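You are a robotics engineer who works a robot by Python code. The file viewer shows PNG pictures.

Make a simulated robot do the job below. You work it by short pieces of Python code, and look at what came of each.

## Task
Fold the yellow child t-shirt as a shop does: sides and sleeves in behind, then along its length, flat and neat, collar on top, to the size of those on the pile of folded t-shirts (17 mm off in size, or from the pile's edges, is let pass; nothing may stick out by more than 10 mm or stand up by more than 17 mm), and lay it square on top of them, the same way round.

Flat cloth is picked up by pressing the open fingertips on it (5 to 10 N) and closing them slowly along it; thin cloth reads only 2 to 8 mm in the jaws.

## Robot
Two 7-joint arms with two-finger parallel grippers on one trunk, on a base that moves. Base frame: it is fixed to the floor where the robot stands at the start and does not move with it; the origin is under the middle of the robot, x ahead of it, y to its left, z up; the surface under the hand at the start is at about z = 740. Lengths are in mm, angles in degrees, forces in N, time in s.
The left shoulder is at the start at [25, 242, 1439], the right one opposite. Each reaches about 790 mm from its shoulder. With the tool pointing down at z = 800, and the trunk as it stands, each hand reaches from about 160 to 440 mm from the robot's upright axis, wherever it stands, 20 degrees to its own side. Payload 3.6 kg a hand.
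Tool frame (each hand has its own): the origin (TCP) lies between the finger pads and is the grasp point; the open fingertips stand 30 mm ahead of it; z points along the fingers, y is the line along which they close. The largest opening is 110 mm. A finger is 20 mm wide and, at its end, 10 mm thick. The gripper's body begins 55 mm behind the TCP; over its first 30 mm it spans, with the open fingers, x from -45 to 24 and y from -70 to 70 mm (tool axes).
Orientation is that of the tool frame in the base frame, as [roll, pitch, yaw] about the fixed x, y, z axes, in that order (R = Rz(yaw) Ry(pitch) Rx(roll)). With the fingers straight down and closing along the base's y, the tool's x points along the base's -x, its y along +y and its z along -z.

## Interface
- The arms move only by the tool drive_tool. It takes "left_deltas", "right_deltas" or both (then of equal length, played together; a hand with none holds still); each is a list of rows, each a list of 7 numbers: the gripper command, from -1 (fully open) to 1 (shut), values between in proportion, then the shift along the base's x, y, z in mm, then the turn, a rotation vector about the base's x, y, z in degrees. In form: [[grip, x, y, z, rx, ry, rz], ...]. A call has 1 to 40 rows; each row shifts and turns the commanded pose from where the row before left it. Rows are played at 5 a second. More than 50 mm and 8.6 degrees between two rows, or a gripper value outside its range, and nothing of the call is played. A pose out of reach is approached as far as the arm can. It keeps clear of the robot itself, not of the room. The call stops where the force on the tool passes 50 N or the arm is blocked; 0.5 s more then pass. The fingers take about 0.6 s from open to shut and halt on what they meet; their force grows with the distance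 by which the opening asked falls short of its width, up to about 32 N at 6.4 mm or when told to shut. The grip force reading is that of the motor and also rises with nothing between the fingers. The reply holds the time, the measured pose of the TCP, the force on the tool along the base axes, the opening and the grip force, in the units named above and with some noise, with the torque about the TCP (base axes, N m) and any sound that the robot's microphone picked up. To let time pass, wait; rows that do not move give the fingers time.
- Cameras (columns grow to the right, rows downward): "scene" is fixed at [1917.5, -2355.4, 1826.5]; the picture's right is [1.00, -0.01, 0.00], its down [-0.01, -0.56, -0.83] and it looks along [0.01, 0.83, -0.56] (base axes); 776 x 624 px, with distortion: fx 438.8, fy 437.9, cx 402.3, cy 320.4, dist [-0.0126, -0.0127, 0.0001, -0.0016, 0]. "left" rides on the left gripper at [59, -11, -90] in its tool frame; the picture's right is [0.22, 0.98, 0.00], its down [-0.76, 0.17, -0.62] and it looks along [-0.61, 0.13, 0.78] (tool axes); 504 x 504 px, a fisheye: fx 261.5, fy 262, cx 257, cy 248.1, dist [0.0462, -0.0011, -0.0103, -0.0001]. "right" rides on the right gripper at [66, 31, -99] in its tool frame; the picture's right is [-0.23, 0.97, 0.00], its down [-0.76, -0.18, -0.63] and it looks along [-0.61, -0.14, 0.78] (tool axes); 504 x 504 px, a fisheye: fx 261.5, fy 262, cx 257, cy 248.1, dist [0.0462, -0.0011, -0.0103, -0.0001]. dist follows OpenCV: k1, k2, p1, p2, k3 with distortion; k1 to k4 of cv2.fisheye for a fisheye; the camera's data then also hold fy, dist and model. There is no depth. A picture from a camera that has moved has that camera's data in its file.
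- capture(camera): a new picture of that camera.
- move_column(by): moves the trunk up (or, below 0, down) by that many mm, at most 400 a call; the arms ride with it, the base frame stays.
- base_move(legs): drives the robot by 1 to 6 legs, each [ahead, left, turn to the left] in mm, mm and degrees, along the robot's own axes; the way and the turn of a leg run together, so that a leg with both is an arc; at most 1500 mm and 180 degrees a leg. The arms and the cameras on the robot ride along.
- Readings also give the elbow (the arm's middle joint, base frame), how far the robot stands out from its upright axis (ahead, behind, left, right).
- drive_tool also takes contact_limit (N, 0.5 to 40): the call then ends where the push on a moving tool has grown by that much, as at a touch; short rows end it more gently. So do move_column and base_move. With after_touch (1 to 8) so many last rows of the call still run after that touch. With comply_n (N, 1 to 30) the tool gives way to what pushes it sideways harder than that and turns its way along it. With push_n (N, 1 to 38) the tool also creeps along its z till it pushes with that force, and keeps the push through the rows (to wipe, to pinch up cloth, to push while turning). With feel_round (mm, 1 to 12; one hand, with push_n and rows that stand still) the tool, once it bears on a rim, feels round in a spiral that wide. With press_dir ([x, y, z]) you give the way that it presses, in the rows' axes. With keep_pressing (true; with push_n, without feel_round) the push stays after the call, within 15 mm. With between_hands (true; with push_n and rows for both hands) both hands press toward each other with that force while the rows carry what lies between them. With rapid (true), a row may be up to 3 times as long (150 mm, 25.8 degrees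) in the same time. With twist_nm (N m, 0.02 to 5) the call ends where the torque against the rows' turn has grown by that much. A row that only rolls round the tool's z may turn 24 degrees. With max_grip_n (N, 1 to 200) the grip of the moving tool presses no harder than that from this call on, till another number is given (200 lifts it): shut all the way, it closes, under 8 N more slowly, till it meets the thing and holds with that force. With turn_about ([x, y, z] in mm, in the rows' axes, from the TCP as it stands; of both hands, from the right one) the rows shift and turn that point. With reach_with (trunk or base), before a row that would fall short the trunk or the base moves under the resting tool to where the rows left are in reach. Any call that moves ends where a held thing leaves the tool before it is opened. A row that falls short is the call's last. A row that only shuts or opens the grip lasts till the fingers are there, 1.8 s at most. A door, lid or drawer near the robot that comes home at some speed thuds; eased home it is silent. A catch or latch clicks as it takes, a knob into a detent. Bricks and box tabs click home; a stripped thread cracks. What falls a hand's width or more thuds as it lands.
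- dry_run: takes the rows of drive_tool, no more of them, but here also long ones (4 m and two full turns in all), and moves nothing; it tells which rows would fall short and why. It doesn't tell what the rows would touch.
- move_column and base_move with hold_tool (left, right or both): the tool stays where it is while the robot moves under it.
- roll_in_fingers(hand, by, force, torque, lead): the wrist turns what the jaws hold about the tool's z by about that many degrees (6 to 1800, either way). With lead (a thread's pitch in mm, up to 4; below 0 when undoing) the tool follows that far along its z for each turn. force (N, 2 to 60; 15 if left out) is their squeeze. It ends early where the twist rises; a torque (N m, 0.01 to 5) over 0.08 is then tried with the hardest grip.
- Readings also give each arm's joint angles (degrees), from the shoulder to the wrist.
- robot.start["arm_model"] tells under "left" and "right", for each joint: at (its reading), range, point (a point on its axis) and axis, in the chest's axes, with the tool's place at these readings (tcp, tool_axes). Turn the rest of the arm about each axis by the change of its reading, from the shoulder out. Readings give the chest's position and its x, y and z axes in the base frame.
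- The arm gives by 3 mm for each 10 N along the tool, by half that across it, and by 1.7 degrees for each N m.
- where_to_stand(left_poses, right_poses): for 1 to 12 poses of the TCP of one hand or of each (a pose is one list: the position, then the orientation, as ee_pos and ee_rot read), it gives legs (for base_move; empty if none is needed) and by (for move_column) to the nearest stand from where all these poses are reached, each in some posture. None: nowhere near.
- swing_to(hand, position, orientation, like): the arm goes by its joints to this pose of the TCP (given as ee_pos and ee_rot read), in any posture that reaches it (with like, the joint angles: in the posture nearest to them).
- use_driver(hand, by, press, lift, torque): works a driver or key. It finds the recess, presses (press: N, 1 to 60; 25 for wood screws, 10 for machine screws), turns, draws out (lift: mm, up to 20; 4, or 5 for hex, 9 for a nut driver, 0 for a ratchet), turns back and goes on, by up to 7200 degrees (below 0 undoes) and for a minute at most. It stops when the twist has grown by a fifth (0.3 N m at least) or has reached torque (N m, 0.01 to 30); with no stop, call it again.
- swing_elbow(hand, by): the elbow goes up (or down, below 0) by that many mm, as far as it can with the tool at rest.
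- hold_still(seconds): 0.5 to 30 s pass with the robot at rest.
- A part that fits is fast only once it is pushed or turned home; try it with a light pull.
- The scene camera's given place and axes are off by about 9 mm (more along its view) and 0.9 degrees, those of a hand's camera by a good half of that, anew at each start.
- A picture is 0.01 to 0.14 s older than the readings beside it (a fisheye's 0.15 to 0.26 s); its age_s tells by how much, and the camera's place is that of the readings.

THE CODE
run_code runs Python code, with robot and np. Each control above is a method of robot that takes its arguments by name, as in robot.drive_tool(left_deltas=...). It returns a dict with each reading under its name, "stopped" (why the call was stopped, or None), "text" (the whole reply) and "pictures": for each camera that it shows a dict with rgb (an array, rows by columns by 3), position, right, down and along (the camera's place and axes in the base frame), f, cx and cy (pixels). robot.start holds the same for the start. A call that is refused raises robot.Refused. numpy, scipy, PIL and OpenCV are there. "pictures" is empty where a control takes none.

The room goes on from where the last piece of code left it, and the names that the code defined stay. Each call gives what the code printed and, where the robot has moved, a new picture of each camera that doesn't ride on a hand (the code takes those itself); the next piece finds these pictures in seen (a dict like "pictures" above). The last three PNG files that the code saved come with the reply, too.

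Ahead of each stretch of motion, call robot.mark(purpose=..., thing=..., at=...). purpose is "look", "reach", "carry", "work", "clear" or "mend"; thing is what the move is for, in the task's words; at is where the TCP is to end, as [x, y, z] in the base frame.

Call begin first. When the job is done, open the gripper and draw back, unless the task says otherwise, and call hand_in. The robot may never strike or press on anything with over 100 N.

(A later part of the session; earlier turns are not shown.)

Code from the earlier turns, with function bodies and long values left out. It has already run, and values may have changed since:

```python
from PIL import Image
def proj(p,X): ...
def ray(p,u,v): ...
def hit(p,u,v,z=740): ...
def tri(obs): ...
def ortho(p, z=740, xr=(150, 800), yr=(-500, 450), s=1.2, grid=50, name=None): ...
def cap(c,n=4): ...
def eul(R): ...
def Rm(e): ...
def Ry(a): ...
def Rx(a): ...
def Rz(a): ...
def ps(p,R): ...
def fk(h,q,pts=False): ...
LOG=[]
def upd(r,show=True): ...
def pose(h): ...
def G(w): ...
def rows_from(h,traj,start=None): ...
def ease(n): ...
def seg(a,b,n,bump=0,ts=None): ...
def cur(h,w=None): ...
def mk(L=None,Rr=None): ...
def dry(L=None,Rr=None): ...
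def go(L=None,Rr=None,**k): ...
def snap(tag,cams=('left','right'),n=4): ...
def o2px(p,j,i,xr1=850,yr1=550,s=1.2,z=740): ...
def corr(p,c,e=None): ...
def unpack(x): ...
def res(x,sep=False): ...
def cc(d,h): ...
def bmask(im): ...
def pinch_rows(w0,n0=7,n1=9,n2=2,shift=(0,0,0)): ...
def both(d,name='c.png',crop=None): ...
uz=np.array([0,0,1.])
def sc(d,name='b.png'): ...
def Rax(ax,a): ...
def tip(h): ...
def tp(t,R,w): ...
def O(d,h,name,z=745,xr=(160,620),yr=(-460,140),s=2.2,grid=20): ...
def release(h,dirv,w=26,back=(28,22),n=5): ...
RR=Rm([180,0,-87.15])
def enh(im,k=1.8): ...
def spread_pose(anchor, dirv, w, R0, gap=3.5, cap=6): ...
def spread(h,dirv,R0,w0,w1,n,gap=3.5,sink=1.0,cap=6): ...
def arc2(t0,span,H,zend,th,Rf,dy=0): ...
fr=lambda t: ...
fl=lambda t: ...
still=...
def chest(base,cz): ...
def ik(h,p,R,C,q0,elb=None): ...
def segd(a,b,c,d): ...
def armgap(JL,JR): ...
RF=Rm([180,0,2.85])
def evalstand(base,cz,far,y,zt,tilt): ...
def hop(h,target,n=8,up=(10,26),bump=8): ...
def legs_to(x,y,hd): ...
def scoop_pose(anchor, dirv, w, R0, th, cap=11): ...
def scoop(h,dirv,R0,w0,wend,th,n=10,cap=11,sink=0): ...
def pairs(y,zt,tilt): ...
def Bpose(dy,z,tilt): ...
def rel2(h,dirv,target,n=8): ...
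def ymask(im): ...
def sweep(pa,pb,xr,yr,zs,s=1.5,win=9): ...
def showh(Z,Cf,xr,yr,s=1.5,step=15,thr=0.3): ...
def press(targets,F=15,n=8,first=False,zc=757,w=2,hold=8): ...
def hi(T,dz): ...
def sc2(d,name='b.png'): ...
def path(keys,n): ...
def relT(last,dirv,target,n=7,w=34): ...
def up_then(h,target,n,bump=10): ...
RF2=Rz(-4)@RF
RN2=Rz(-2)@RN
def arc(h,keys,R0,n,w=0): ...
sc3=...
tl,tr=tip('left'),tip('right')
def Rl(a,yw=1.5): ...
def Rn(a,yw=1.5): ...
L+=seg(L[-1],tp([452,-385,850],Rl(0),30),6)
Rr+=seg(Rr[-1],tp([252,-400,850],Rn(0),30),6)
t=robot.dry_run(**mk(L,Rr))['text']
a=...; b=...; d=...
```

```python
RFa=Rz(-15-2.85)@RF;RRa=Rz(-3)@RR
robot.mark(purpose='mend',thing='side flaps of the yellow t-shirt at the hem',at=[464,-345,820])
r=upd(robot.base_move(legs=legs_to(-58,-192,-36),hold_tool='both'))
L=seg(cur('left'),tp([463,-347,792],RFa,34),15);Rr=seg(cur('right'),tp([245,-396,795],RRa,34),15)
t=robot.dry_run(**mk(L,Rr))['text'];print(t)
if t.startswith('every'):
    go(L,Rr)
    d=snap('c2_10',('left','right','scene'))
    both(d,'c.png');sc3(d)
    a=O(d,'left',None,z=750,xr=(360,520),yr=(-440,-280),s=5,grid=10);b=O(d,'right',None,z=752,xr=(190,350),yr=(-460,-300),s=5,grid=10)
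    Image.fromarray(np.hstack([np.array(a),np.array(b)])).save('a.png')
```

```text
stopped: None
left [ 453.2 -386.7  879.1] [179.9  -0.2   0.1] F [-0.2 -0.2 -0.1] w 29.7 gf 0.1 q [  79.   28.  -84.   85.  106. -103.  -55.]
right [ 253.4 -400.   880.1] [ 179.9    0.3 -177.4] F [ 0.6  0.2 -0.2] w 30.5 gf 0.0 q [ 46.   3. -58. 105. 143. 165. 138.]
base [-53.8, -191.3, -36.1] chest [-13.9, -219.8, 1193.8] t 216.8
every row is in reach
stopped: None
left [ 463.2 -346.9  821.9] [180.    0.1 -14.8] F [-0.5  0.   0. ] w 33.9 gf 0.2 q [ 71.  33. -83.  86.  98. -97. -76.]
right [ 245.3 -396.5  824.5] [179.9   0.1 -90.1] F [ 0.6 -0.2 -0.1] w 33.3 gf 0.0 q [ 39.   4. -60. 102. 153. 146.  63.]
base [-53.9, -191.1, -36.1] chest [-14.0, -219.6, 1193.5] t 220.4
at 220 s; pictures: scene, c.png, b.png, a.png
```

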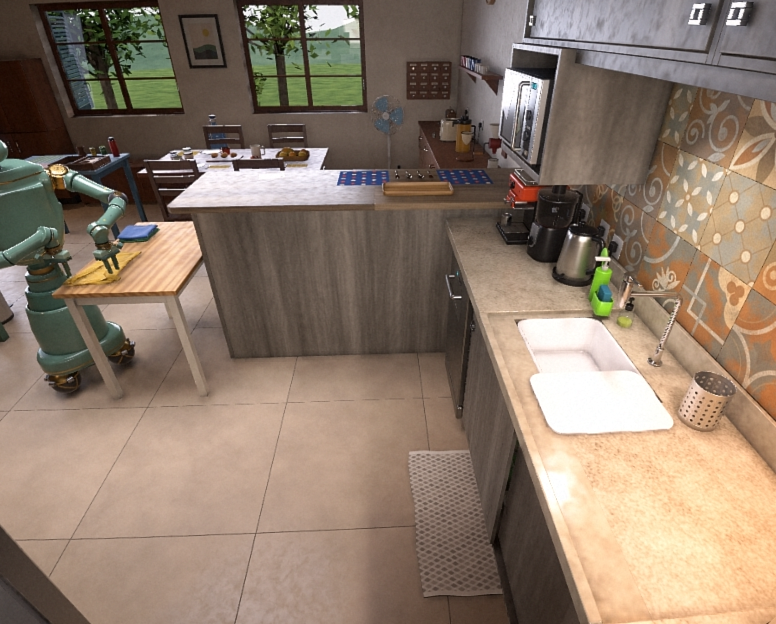

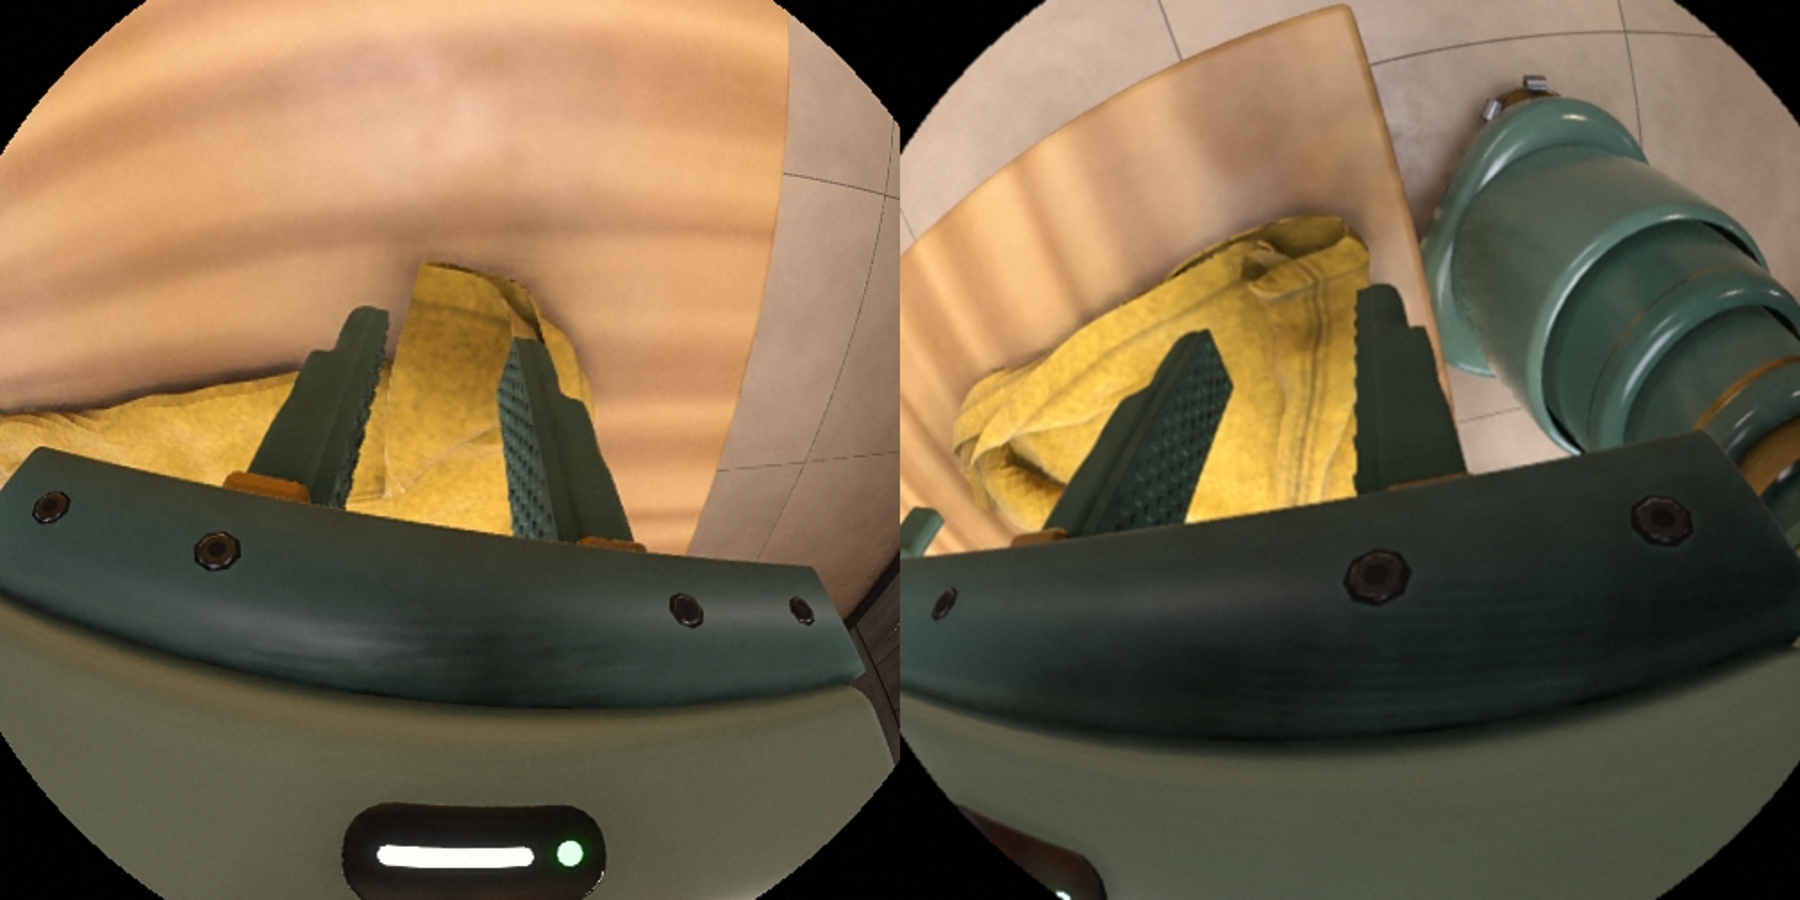

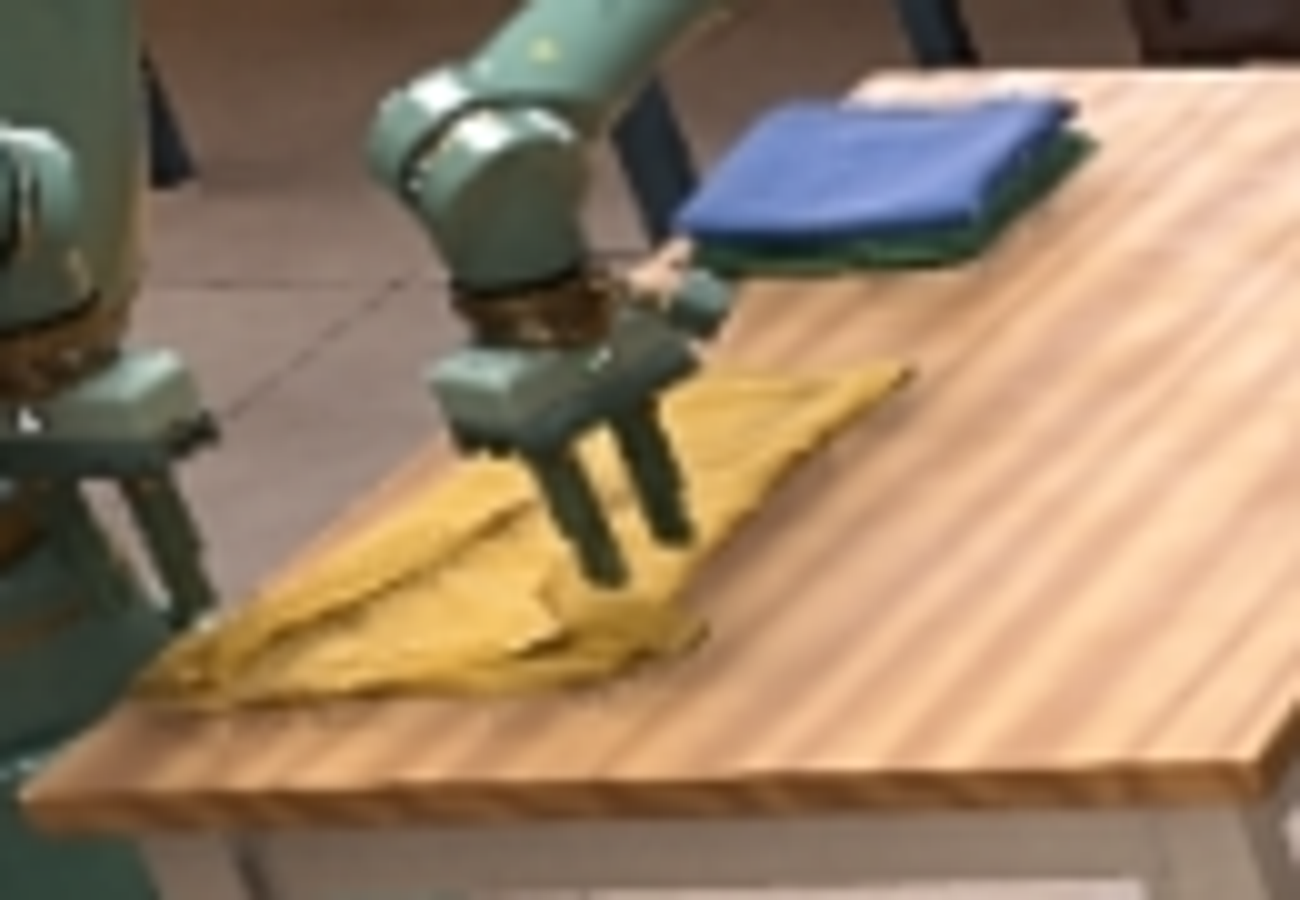

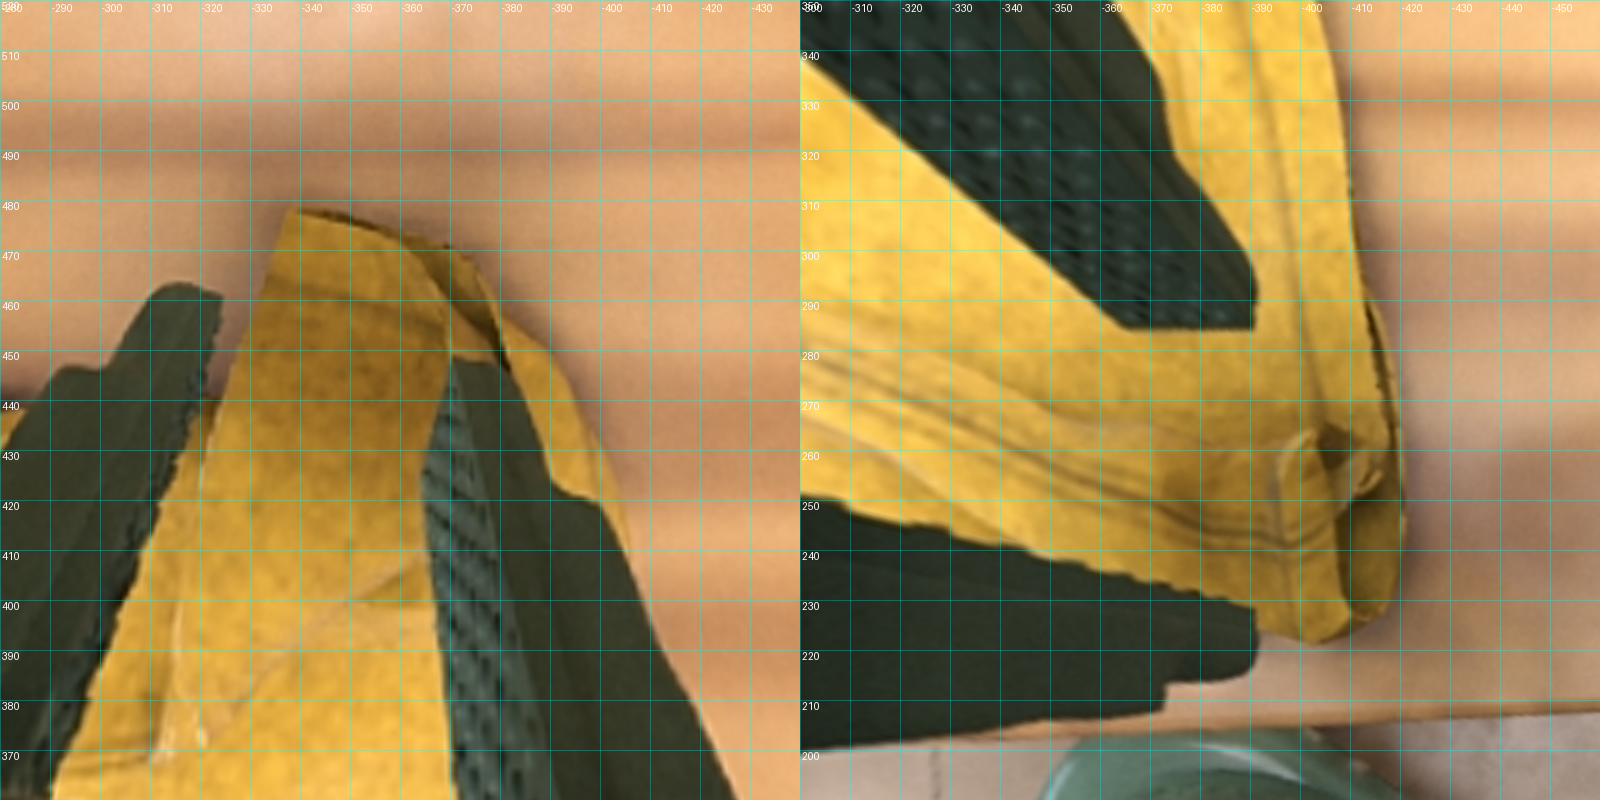

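```python
RFb=Rz(-18-2.85)@RF;dL=Rz(-18)@np.array([0,1.,0])
RRb=Rz(-6)@RR
seam=np.array([466.5,-334.,746.5])
TL=scoop_pose(seam-dL*26,dL,30,RFb,2.0);TR=tp([243.5,-397,749],RRb,36)
L=seg(cur('left'),hi(TL,8),4)+[hi(TL,3),TL];Rr=seg(cur('right'),hi(TR,8),4)+[hi(TR,3),TR]
dry(L,Rr)
robot.mark(purpose='mend',thing='hem corners of the yellow t-shirt, to refold the side flaps',at=[float(v) for v in TL[0]])
go(L,Rr)
upd(robot.drive_tool(left_deltas=still(30,5),right_deltas=still(36,5),push_n=7))
print(tip('left'),tip('right'))
d=snap('c2_11',('left','right'))
both(d,'c.png',crop=(70,330,90,420))
```

```text
every row is in reach
stopped: None
left [ 462.7 -343.   775.6] [176.9  -0.1 -18.2] F [-0.2  0.3  0.6] w 29.7 gf 0.0 q [ 65.  33. -82.  82.  91. -88. -87.]
right [ 243.3 -396.5  779.9] [-179.9   -0.1  -93.3] F [ 0.9 -0.1 -0.4] w 34.4 gf 0.1 q [ 29.   1. -53.  96. 145. 138.  61.]
base [-53.9, -191.1, -36.1] chest [-14.1, -219.5, 1193.9] t 222.5
stopped: None
left [ 463.1 -343.1  774.2] [176.6  -0.2 -18.2] F [-0.5  1.3  6.4] w 29.7 gf 0.1 q [ 65.  33. -81.  81.  91. -87. -87.]
right [ 243.7 -395.8  774.2] [-179.5   -0.1  -93.4] F [0.6 0.7 8.2] w 35.0 gf 0.1 q [ 28.   0. -52.  96. 145. 136.  61.]
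base [-53.9, -191.1, -36.1] chest [-14.9, -218.8, 1194.1] t 224.2
[ 462.6 -344.8  744.3] [ 244.  -395.9  744.2]
at 224 s; pictures: scene, c.png
```

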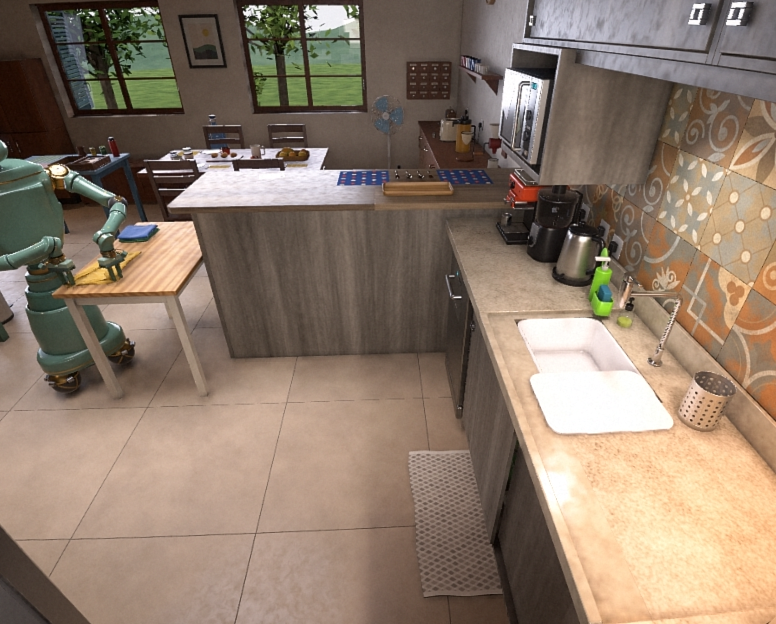

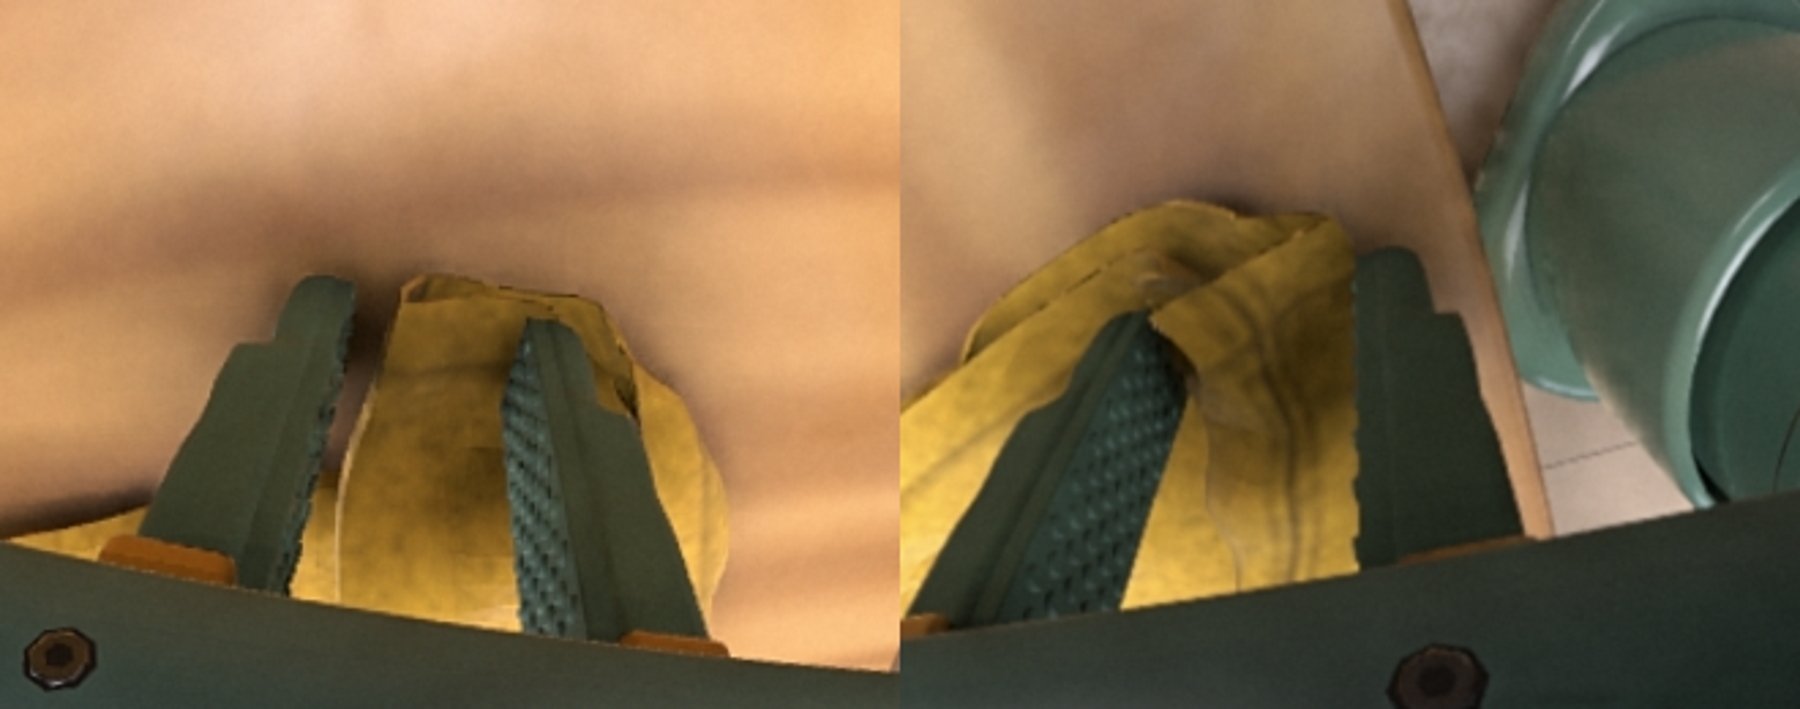

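```python
L=scoop('left',dL,RFb,30,3,2.0,n=7,cap=8)
p,R=pose('right');n=len(L)
ws=[35]+list(np.linspace(35,0,8)[1:]+3)+[0,0,0]
Rr=[(p+uz*3.5*min(1,(i+1)/2),R,ws[i]) for i in range(n)]
robot.mark(purpose='mend',thing='hem corners of the yellow t-shirt, to refold the side flaps',at=[float(v) for v in L[-1][0]])
go(L,Rr)
d=snap('c2_12',('left','right'))
both(d,'c.png',crop=(70,330,90,420))
print(tip('left'),tip('right'))
```

```text
stopped: None
left [ 459.9 -353.5  774.3] [172.   -0.1 -18. ] F [-0.3  0.8  7.7] w 2.5 gf 31.8 q [ 64.  33. -79.  81.  90. -83. -90.]
right [ 242.5 -395.8  776. ] [-179.5   -0.1  -93.4] F [ 2.  -0.2  2.4] w 5.9 gf 20.5 q [ 28.   0. -52.  96. 145. 137.  61.]
base [-53.9, -191.1, -36.1] chest [-14.6, -219.1, 1194.1] t 226.9
[ 458.7 -357.5  744.6] [ 242.8 -395.9  746. ]
at 227 s; pictures: scene, c.png
```

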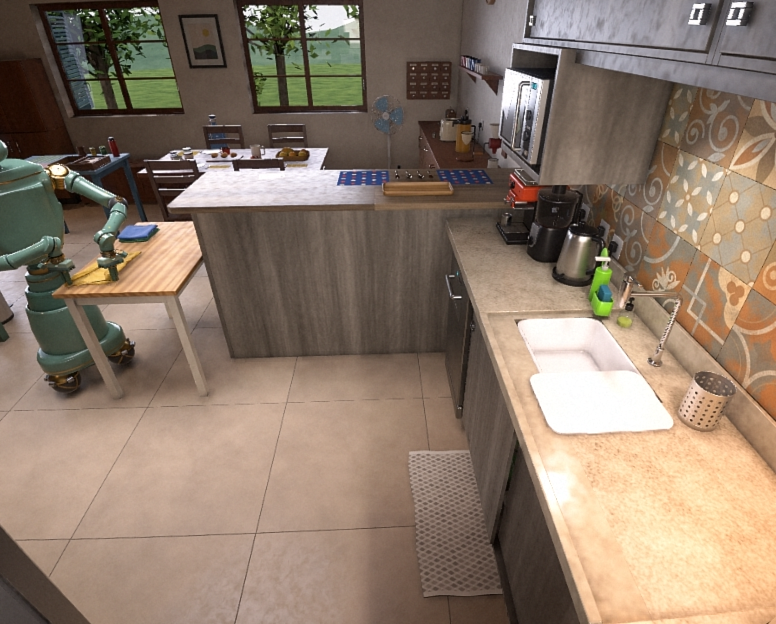

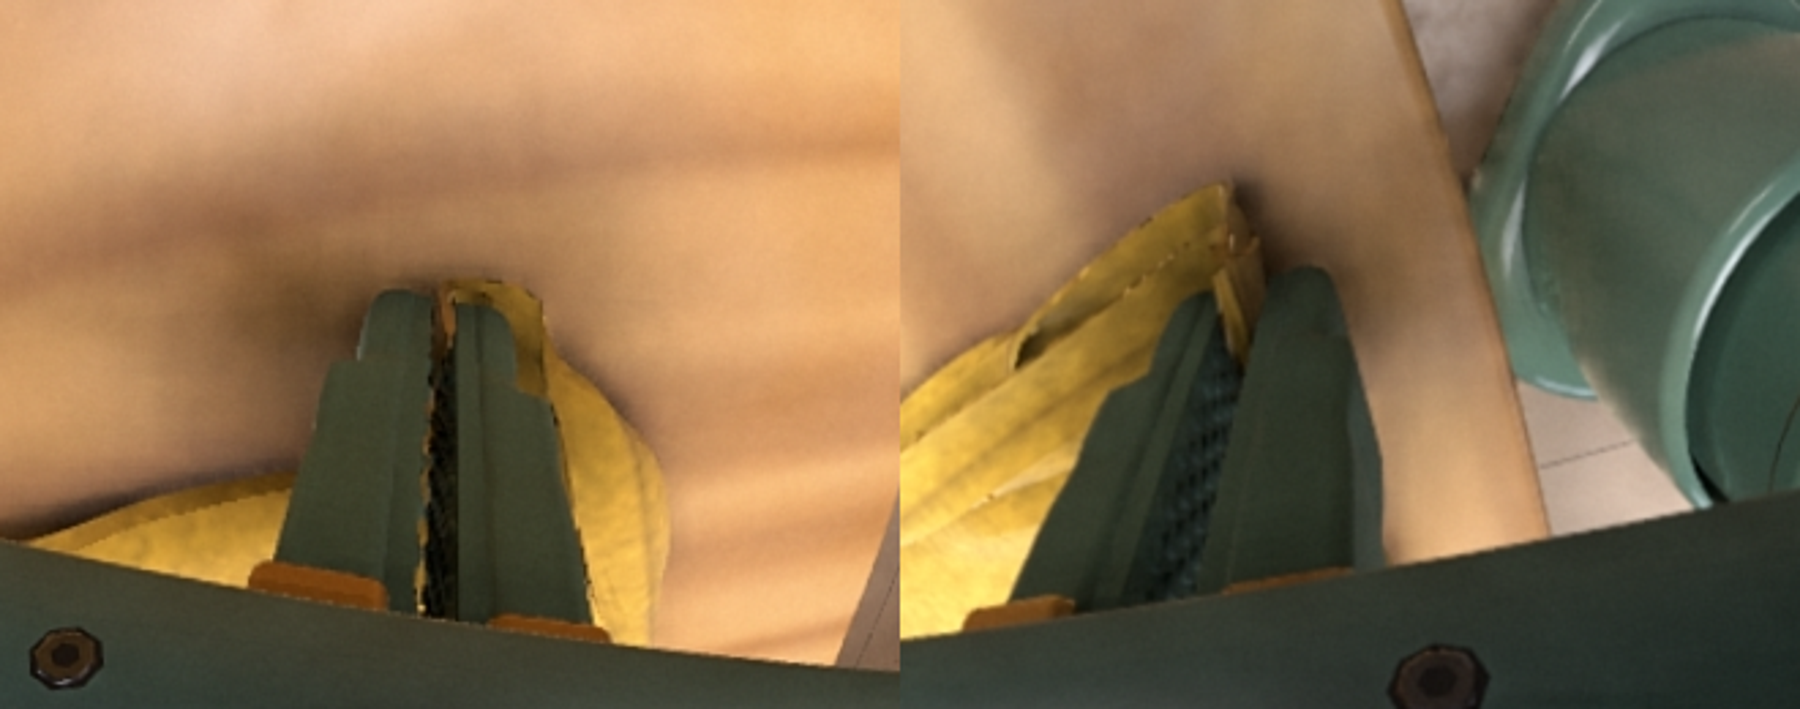

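```python
D={l['tag']:l for l in LOG}
ims=[]
for tag,h in [('c2_9','left'),('c2_9','right'),('c2_8','right')]:
    ims.append(np.array(O(D[tag],h,None,z=747,xr=(190,510),yr=(-460,60),s=1.7)))
Image.fromarray(np.vstack(ims[:2])).save('a.png')
ims=[np.array(ortho(D[t]['scene'],z=750,xr=(150,550),yr=(-500,400),s=1.2,grid=50)) for t in ('c2_1','c2_9')]
Image.fromarray(np.vstack(ims)).save('b.png')
```

```text
at 227 s; pictures: a.png, b.png
```

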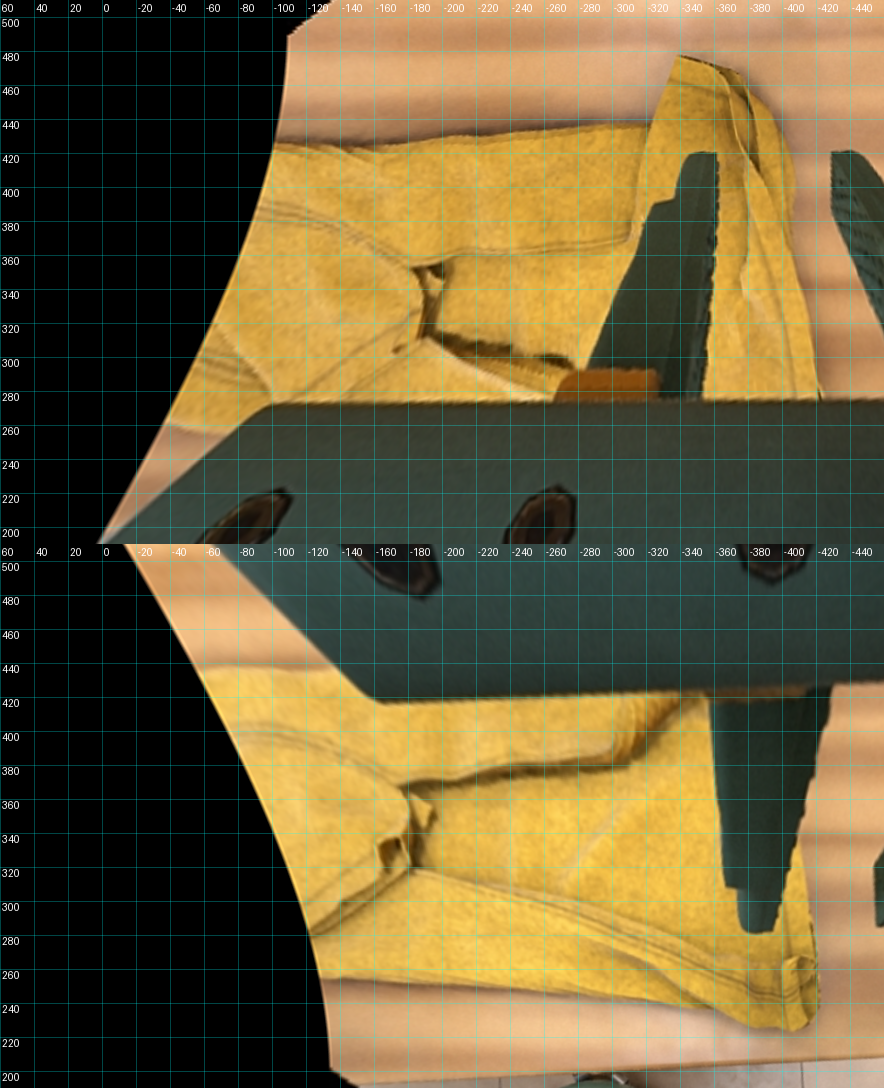

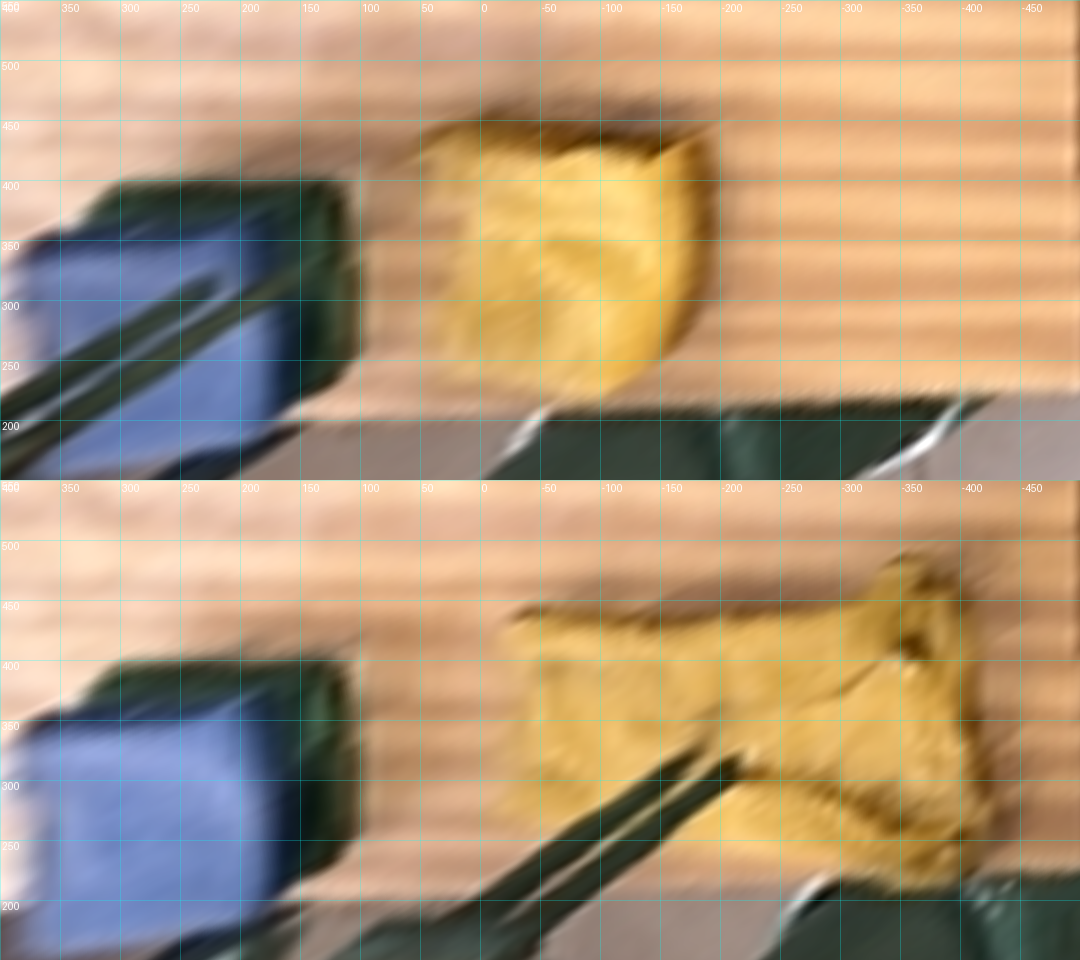

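```python
ims=[np.array(O(D[t],h,None,z=747,xr=(200,480),yr=(-460,80),s=2.0)) for t,h in [('B_high','right'),('B_high','left'),('sm4','left')]]
Image.fromarray(np.vstack(ims)).save('a.png')
```

```text
at 227 s; pictures: a.png
```

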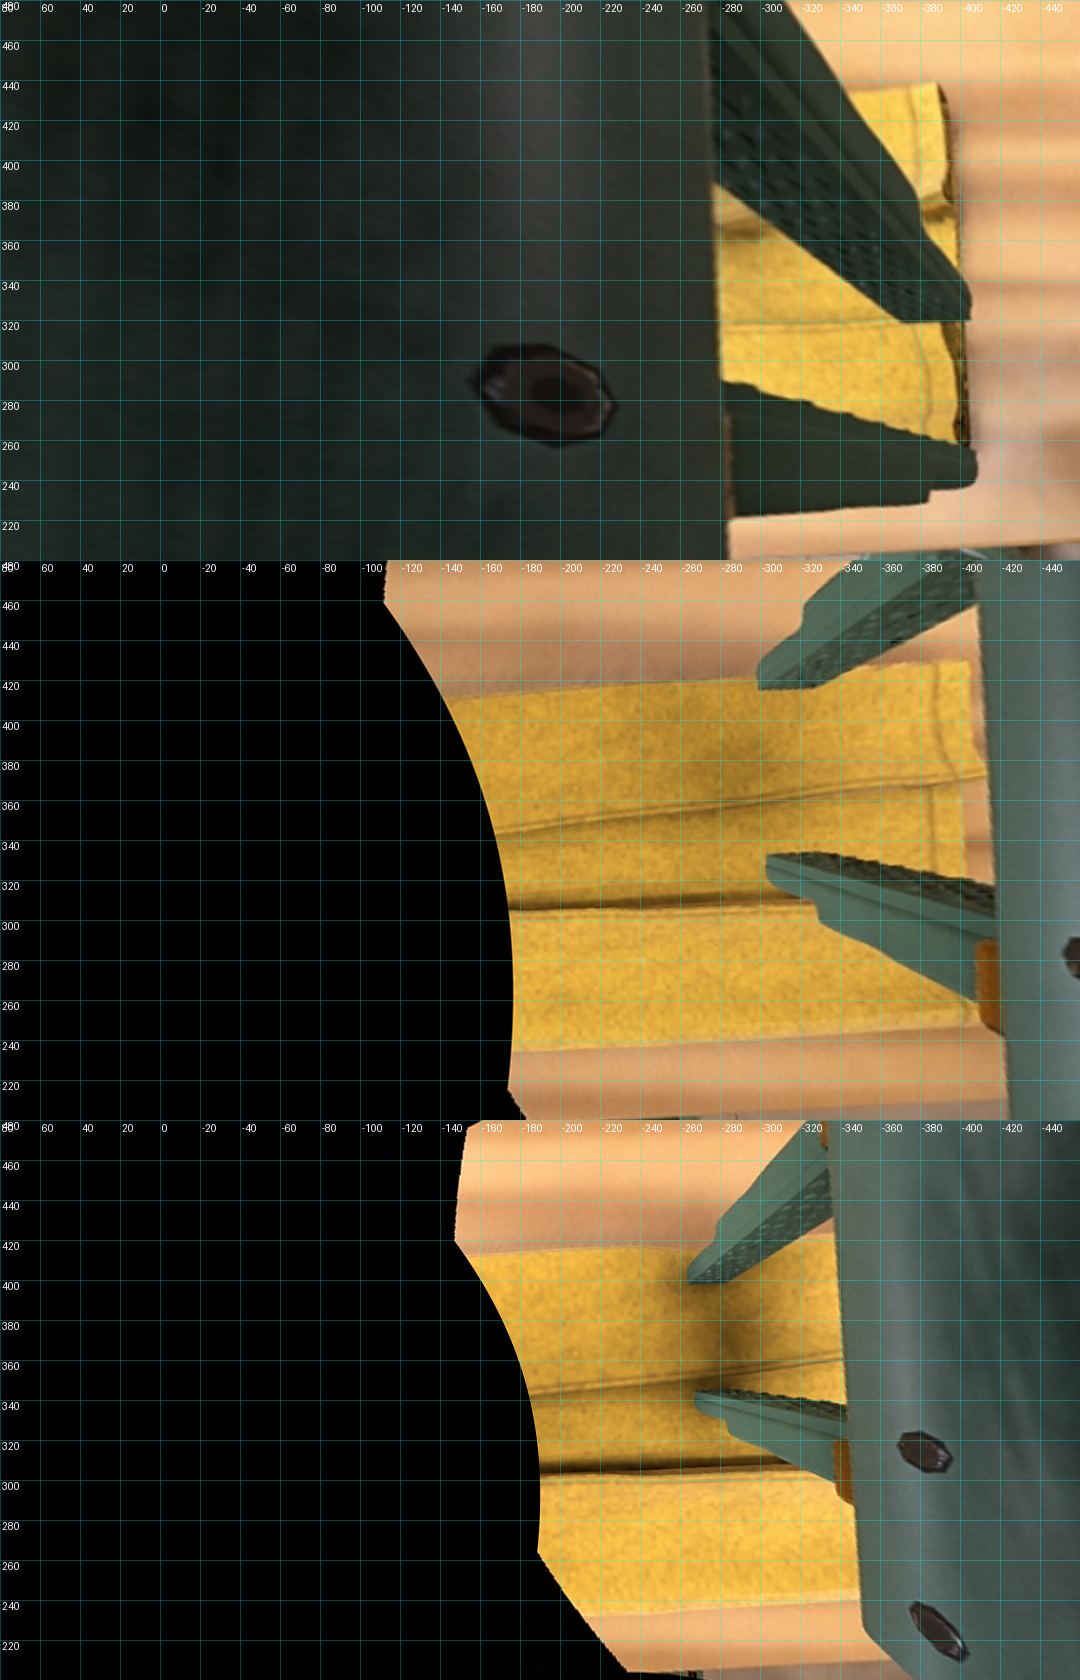

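```python
def Rk(yaw,lean=0): return Rax([0,1,0],lean)@Rm([180,0,yaw])   # lean>0: wrist toward +x
tl,tr=tip('left'),tip('right')
L=seg(cur('left',0),tp([461,-372,792],Rk(-72,0),0),10,bump=6)
Rr=seg(cur('right',0),tp([212,-388,785],Rk(-92,-8),0),10,bump=4)
L2=seg(L[-1],tp([384,-409,756],Rk(-91,-12),0),9,bump=14)
Rr2=[Rr[-1]]*9
print(robot.dry_run(**mk(L+L2,Rr+Rr2))['text'])
t=robot.dry_run(**mk(L,Rr))['text'];print(t)
if t.startswith('every'):
    robot.mark(purpose='mend',thing='side flaps of the yellow t-shirt, folded in again',at=[float(v) for v in L[-1][0]])
    go(L,Rr)
    d=snap('c2_13',('left','right','scene'))
    both(d,'c.png');sc3(d)
```

```text
every row is in reach
every row is in reach
stopped: None
left [ 460.8 -371.9  818.5] [-179.7    0.2  -72.1] F [-1.5 -0.1  0.1] w 2.5 gf 32.2 q [  71.   28.  -81.   80.   97.  -98. -134.]
right [ 208.7 -388.6  813.9] [-172.4    0.1  -91.9] F [ 2.3  0.3 -0.6] w 5.6 gf 19.4 q [ 25.   7. -55. 114. 141. 142.  62.]
base [-53.9, -191.1, -36.1] chest [-14.1, -219.3, 1193.9] t 229.4
at 230 s; pictures: scene, c.png, b.png
```

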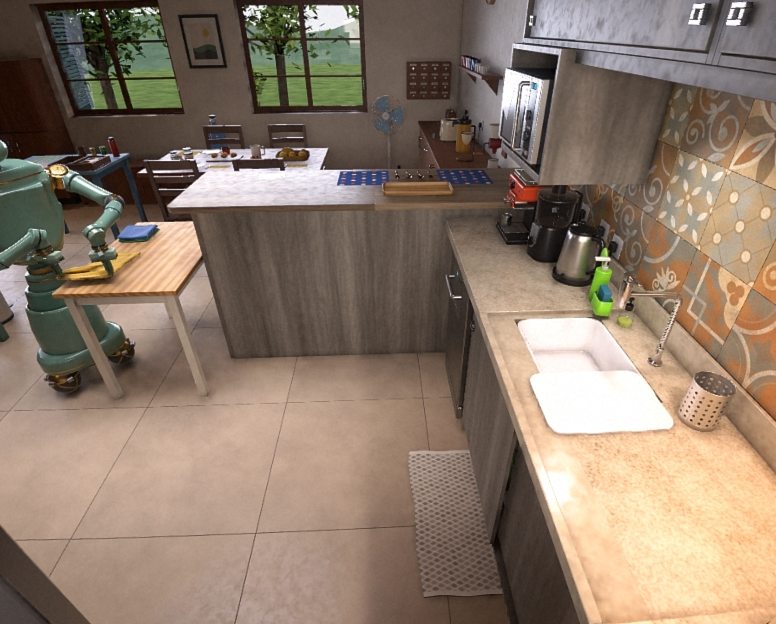

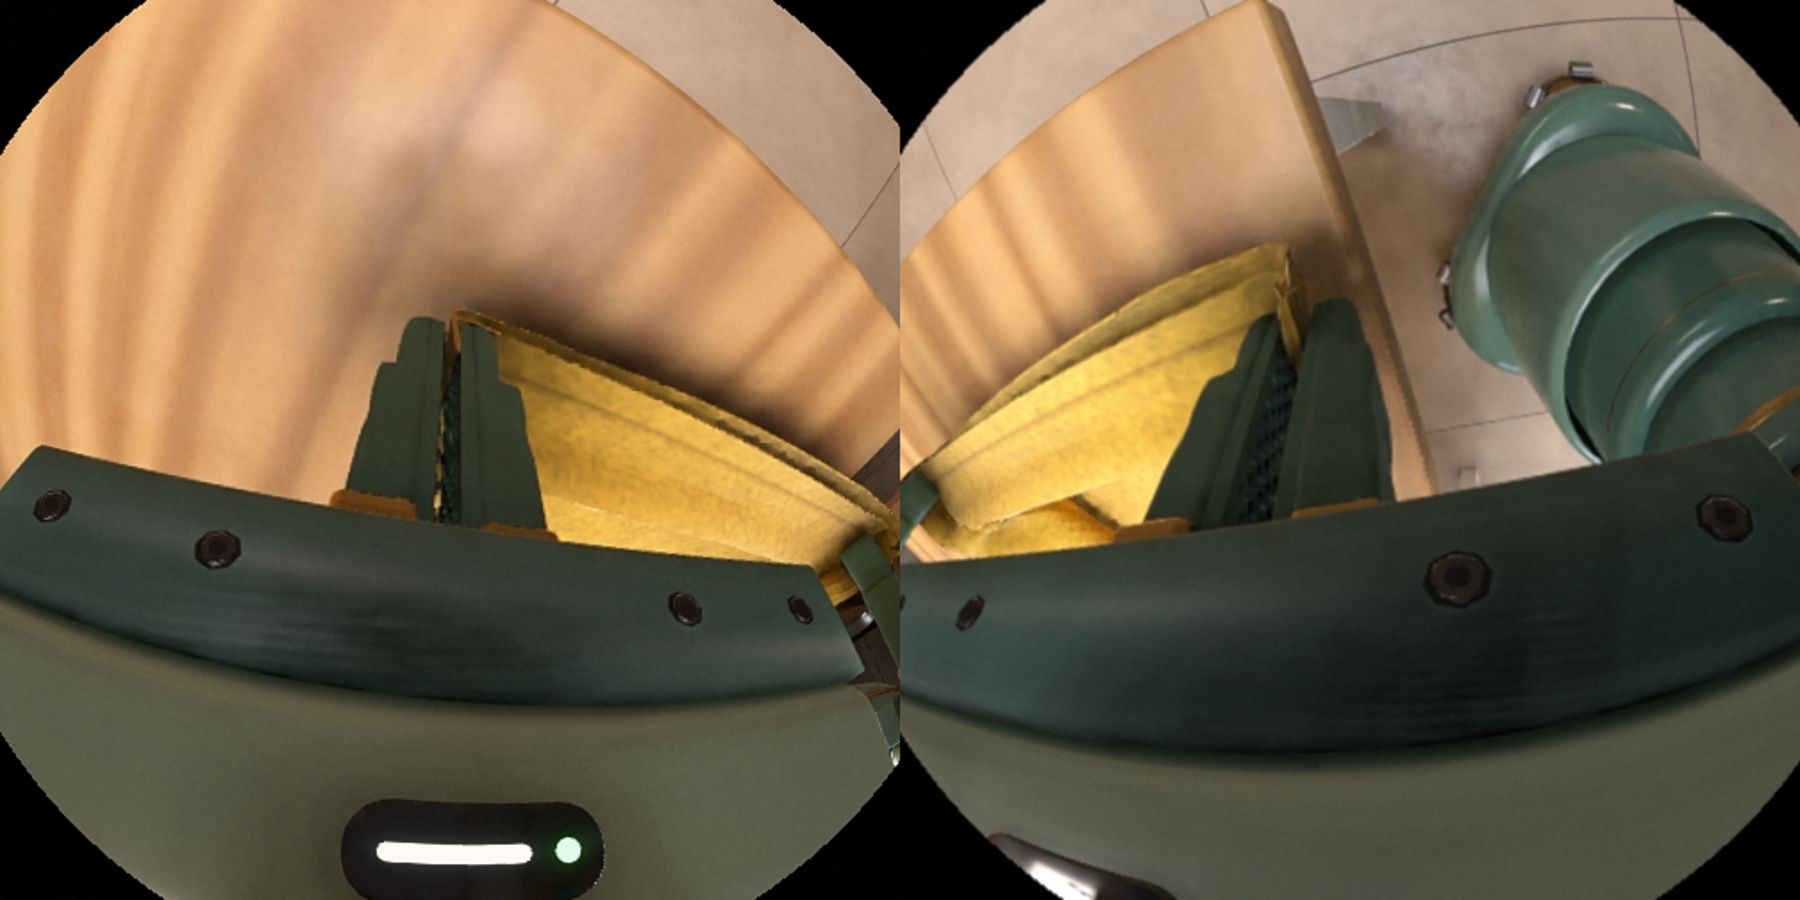

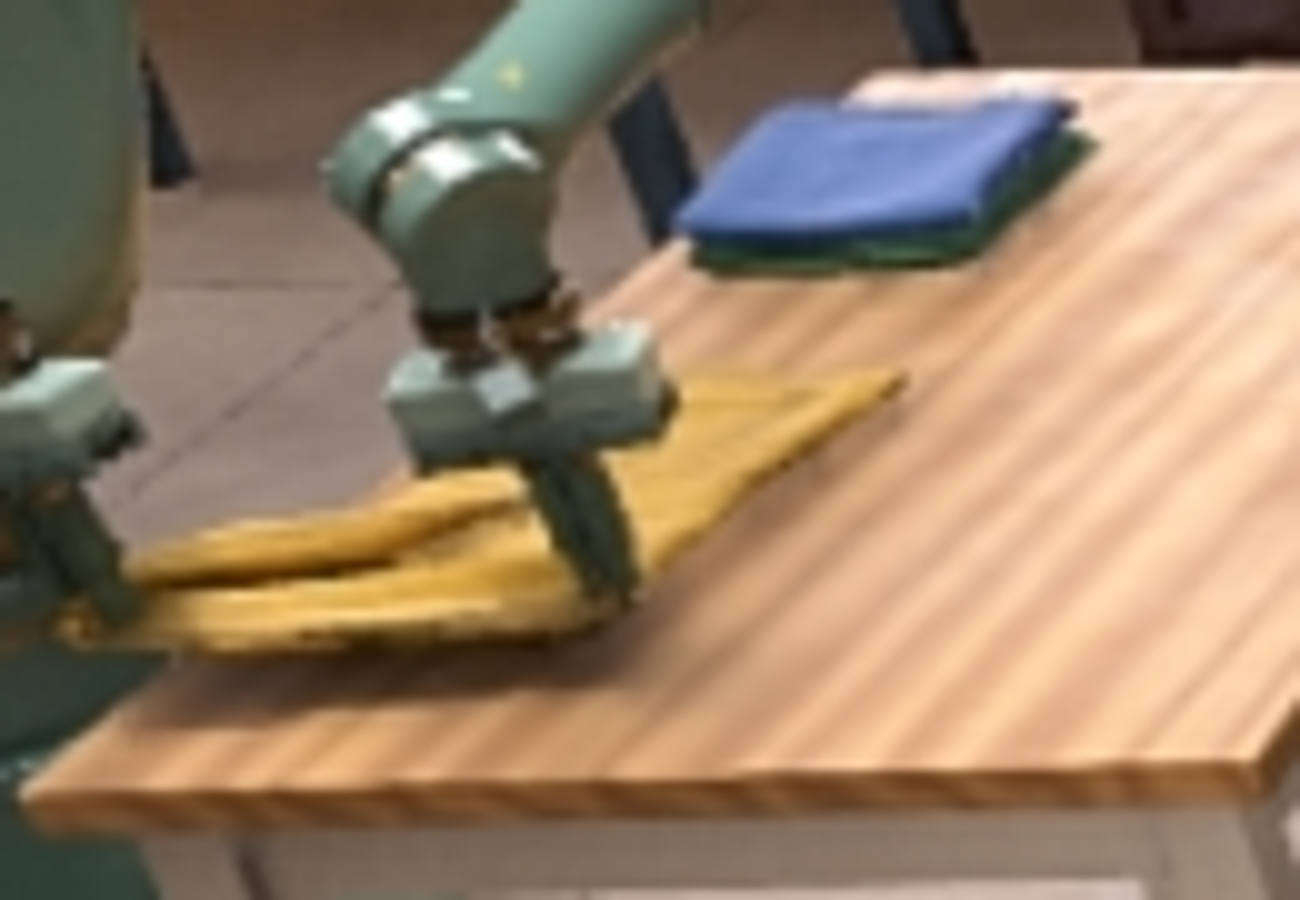

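```python
tl,tr=tip('left'),tip('right');print(tl,tr)
P=path([[*tl,-72,0],[444,-392,786,-82,0],[416,-404,783,-89,-3],[394,-409,770,-91,-6],[383,-410,755,-91,-8]],11)
L=[tp(k[:3],Rk(k[3],k[4]),0) for k in P]
Rr=seg(cur('right',0),tp([221,-396,760],Rk(-92,-15),0),6);Rr+=[Rr[-1]]*5
t=robot.dry_run(**mk(L,Rr))['text'];print(t)
if t.startswith('every'):
    robot.mark(purpose='mend',thing='far side flap of the yellow t-shirt, folded in again',at=[float(v) for v in L[-1][0]])
    go(L,Rr)
    d=snap('c2_14',('left','right','scene'))
    both(d,'c.png');sc3(d)
    a=O(d,'left',None,z=746,xr=(190,470),yr=(-460,-340),s=4,grid=10);b=O(d,'right',None,z=746,xr=(190,470),yr=(-460,-340),s=4,grid=10)
    Image.fromarray(np.hstack([np.array(a),np.array(b)])).save('a.png')
```

```text
[ 460.9 -371.8  788.5] [ 212.7 -388.7  784.2]
every row is in reach
stopped: None
left [ 378.8 -410.6  785.7] [-172.    -0.1  -90.9] F [-0.6  0.1  0.4] w 2.5 gf 32.1 q [  67.   19.  -88.   86.   84.  -99. -134.]
right [ 212.6 -396.   789.1] [-165.     0.7  -91.9] F [ 0.8  0.2 -0.6] w 5.6 gf 19.2 q [ 16.   7. -50. 114. 144. 123.  66.]
base [-53.9, -191.1, -36.1] chest [-14.1, -219.5, 1193.5] t 232.2
at 232 s; pictures: scene, c.png, b.png, a.png
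```

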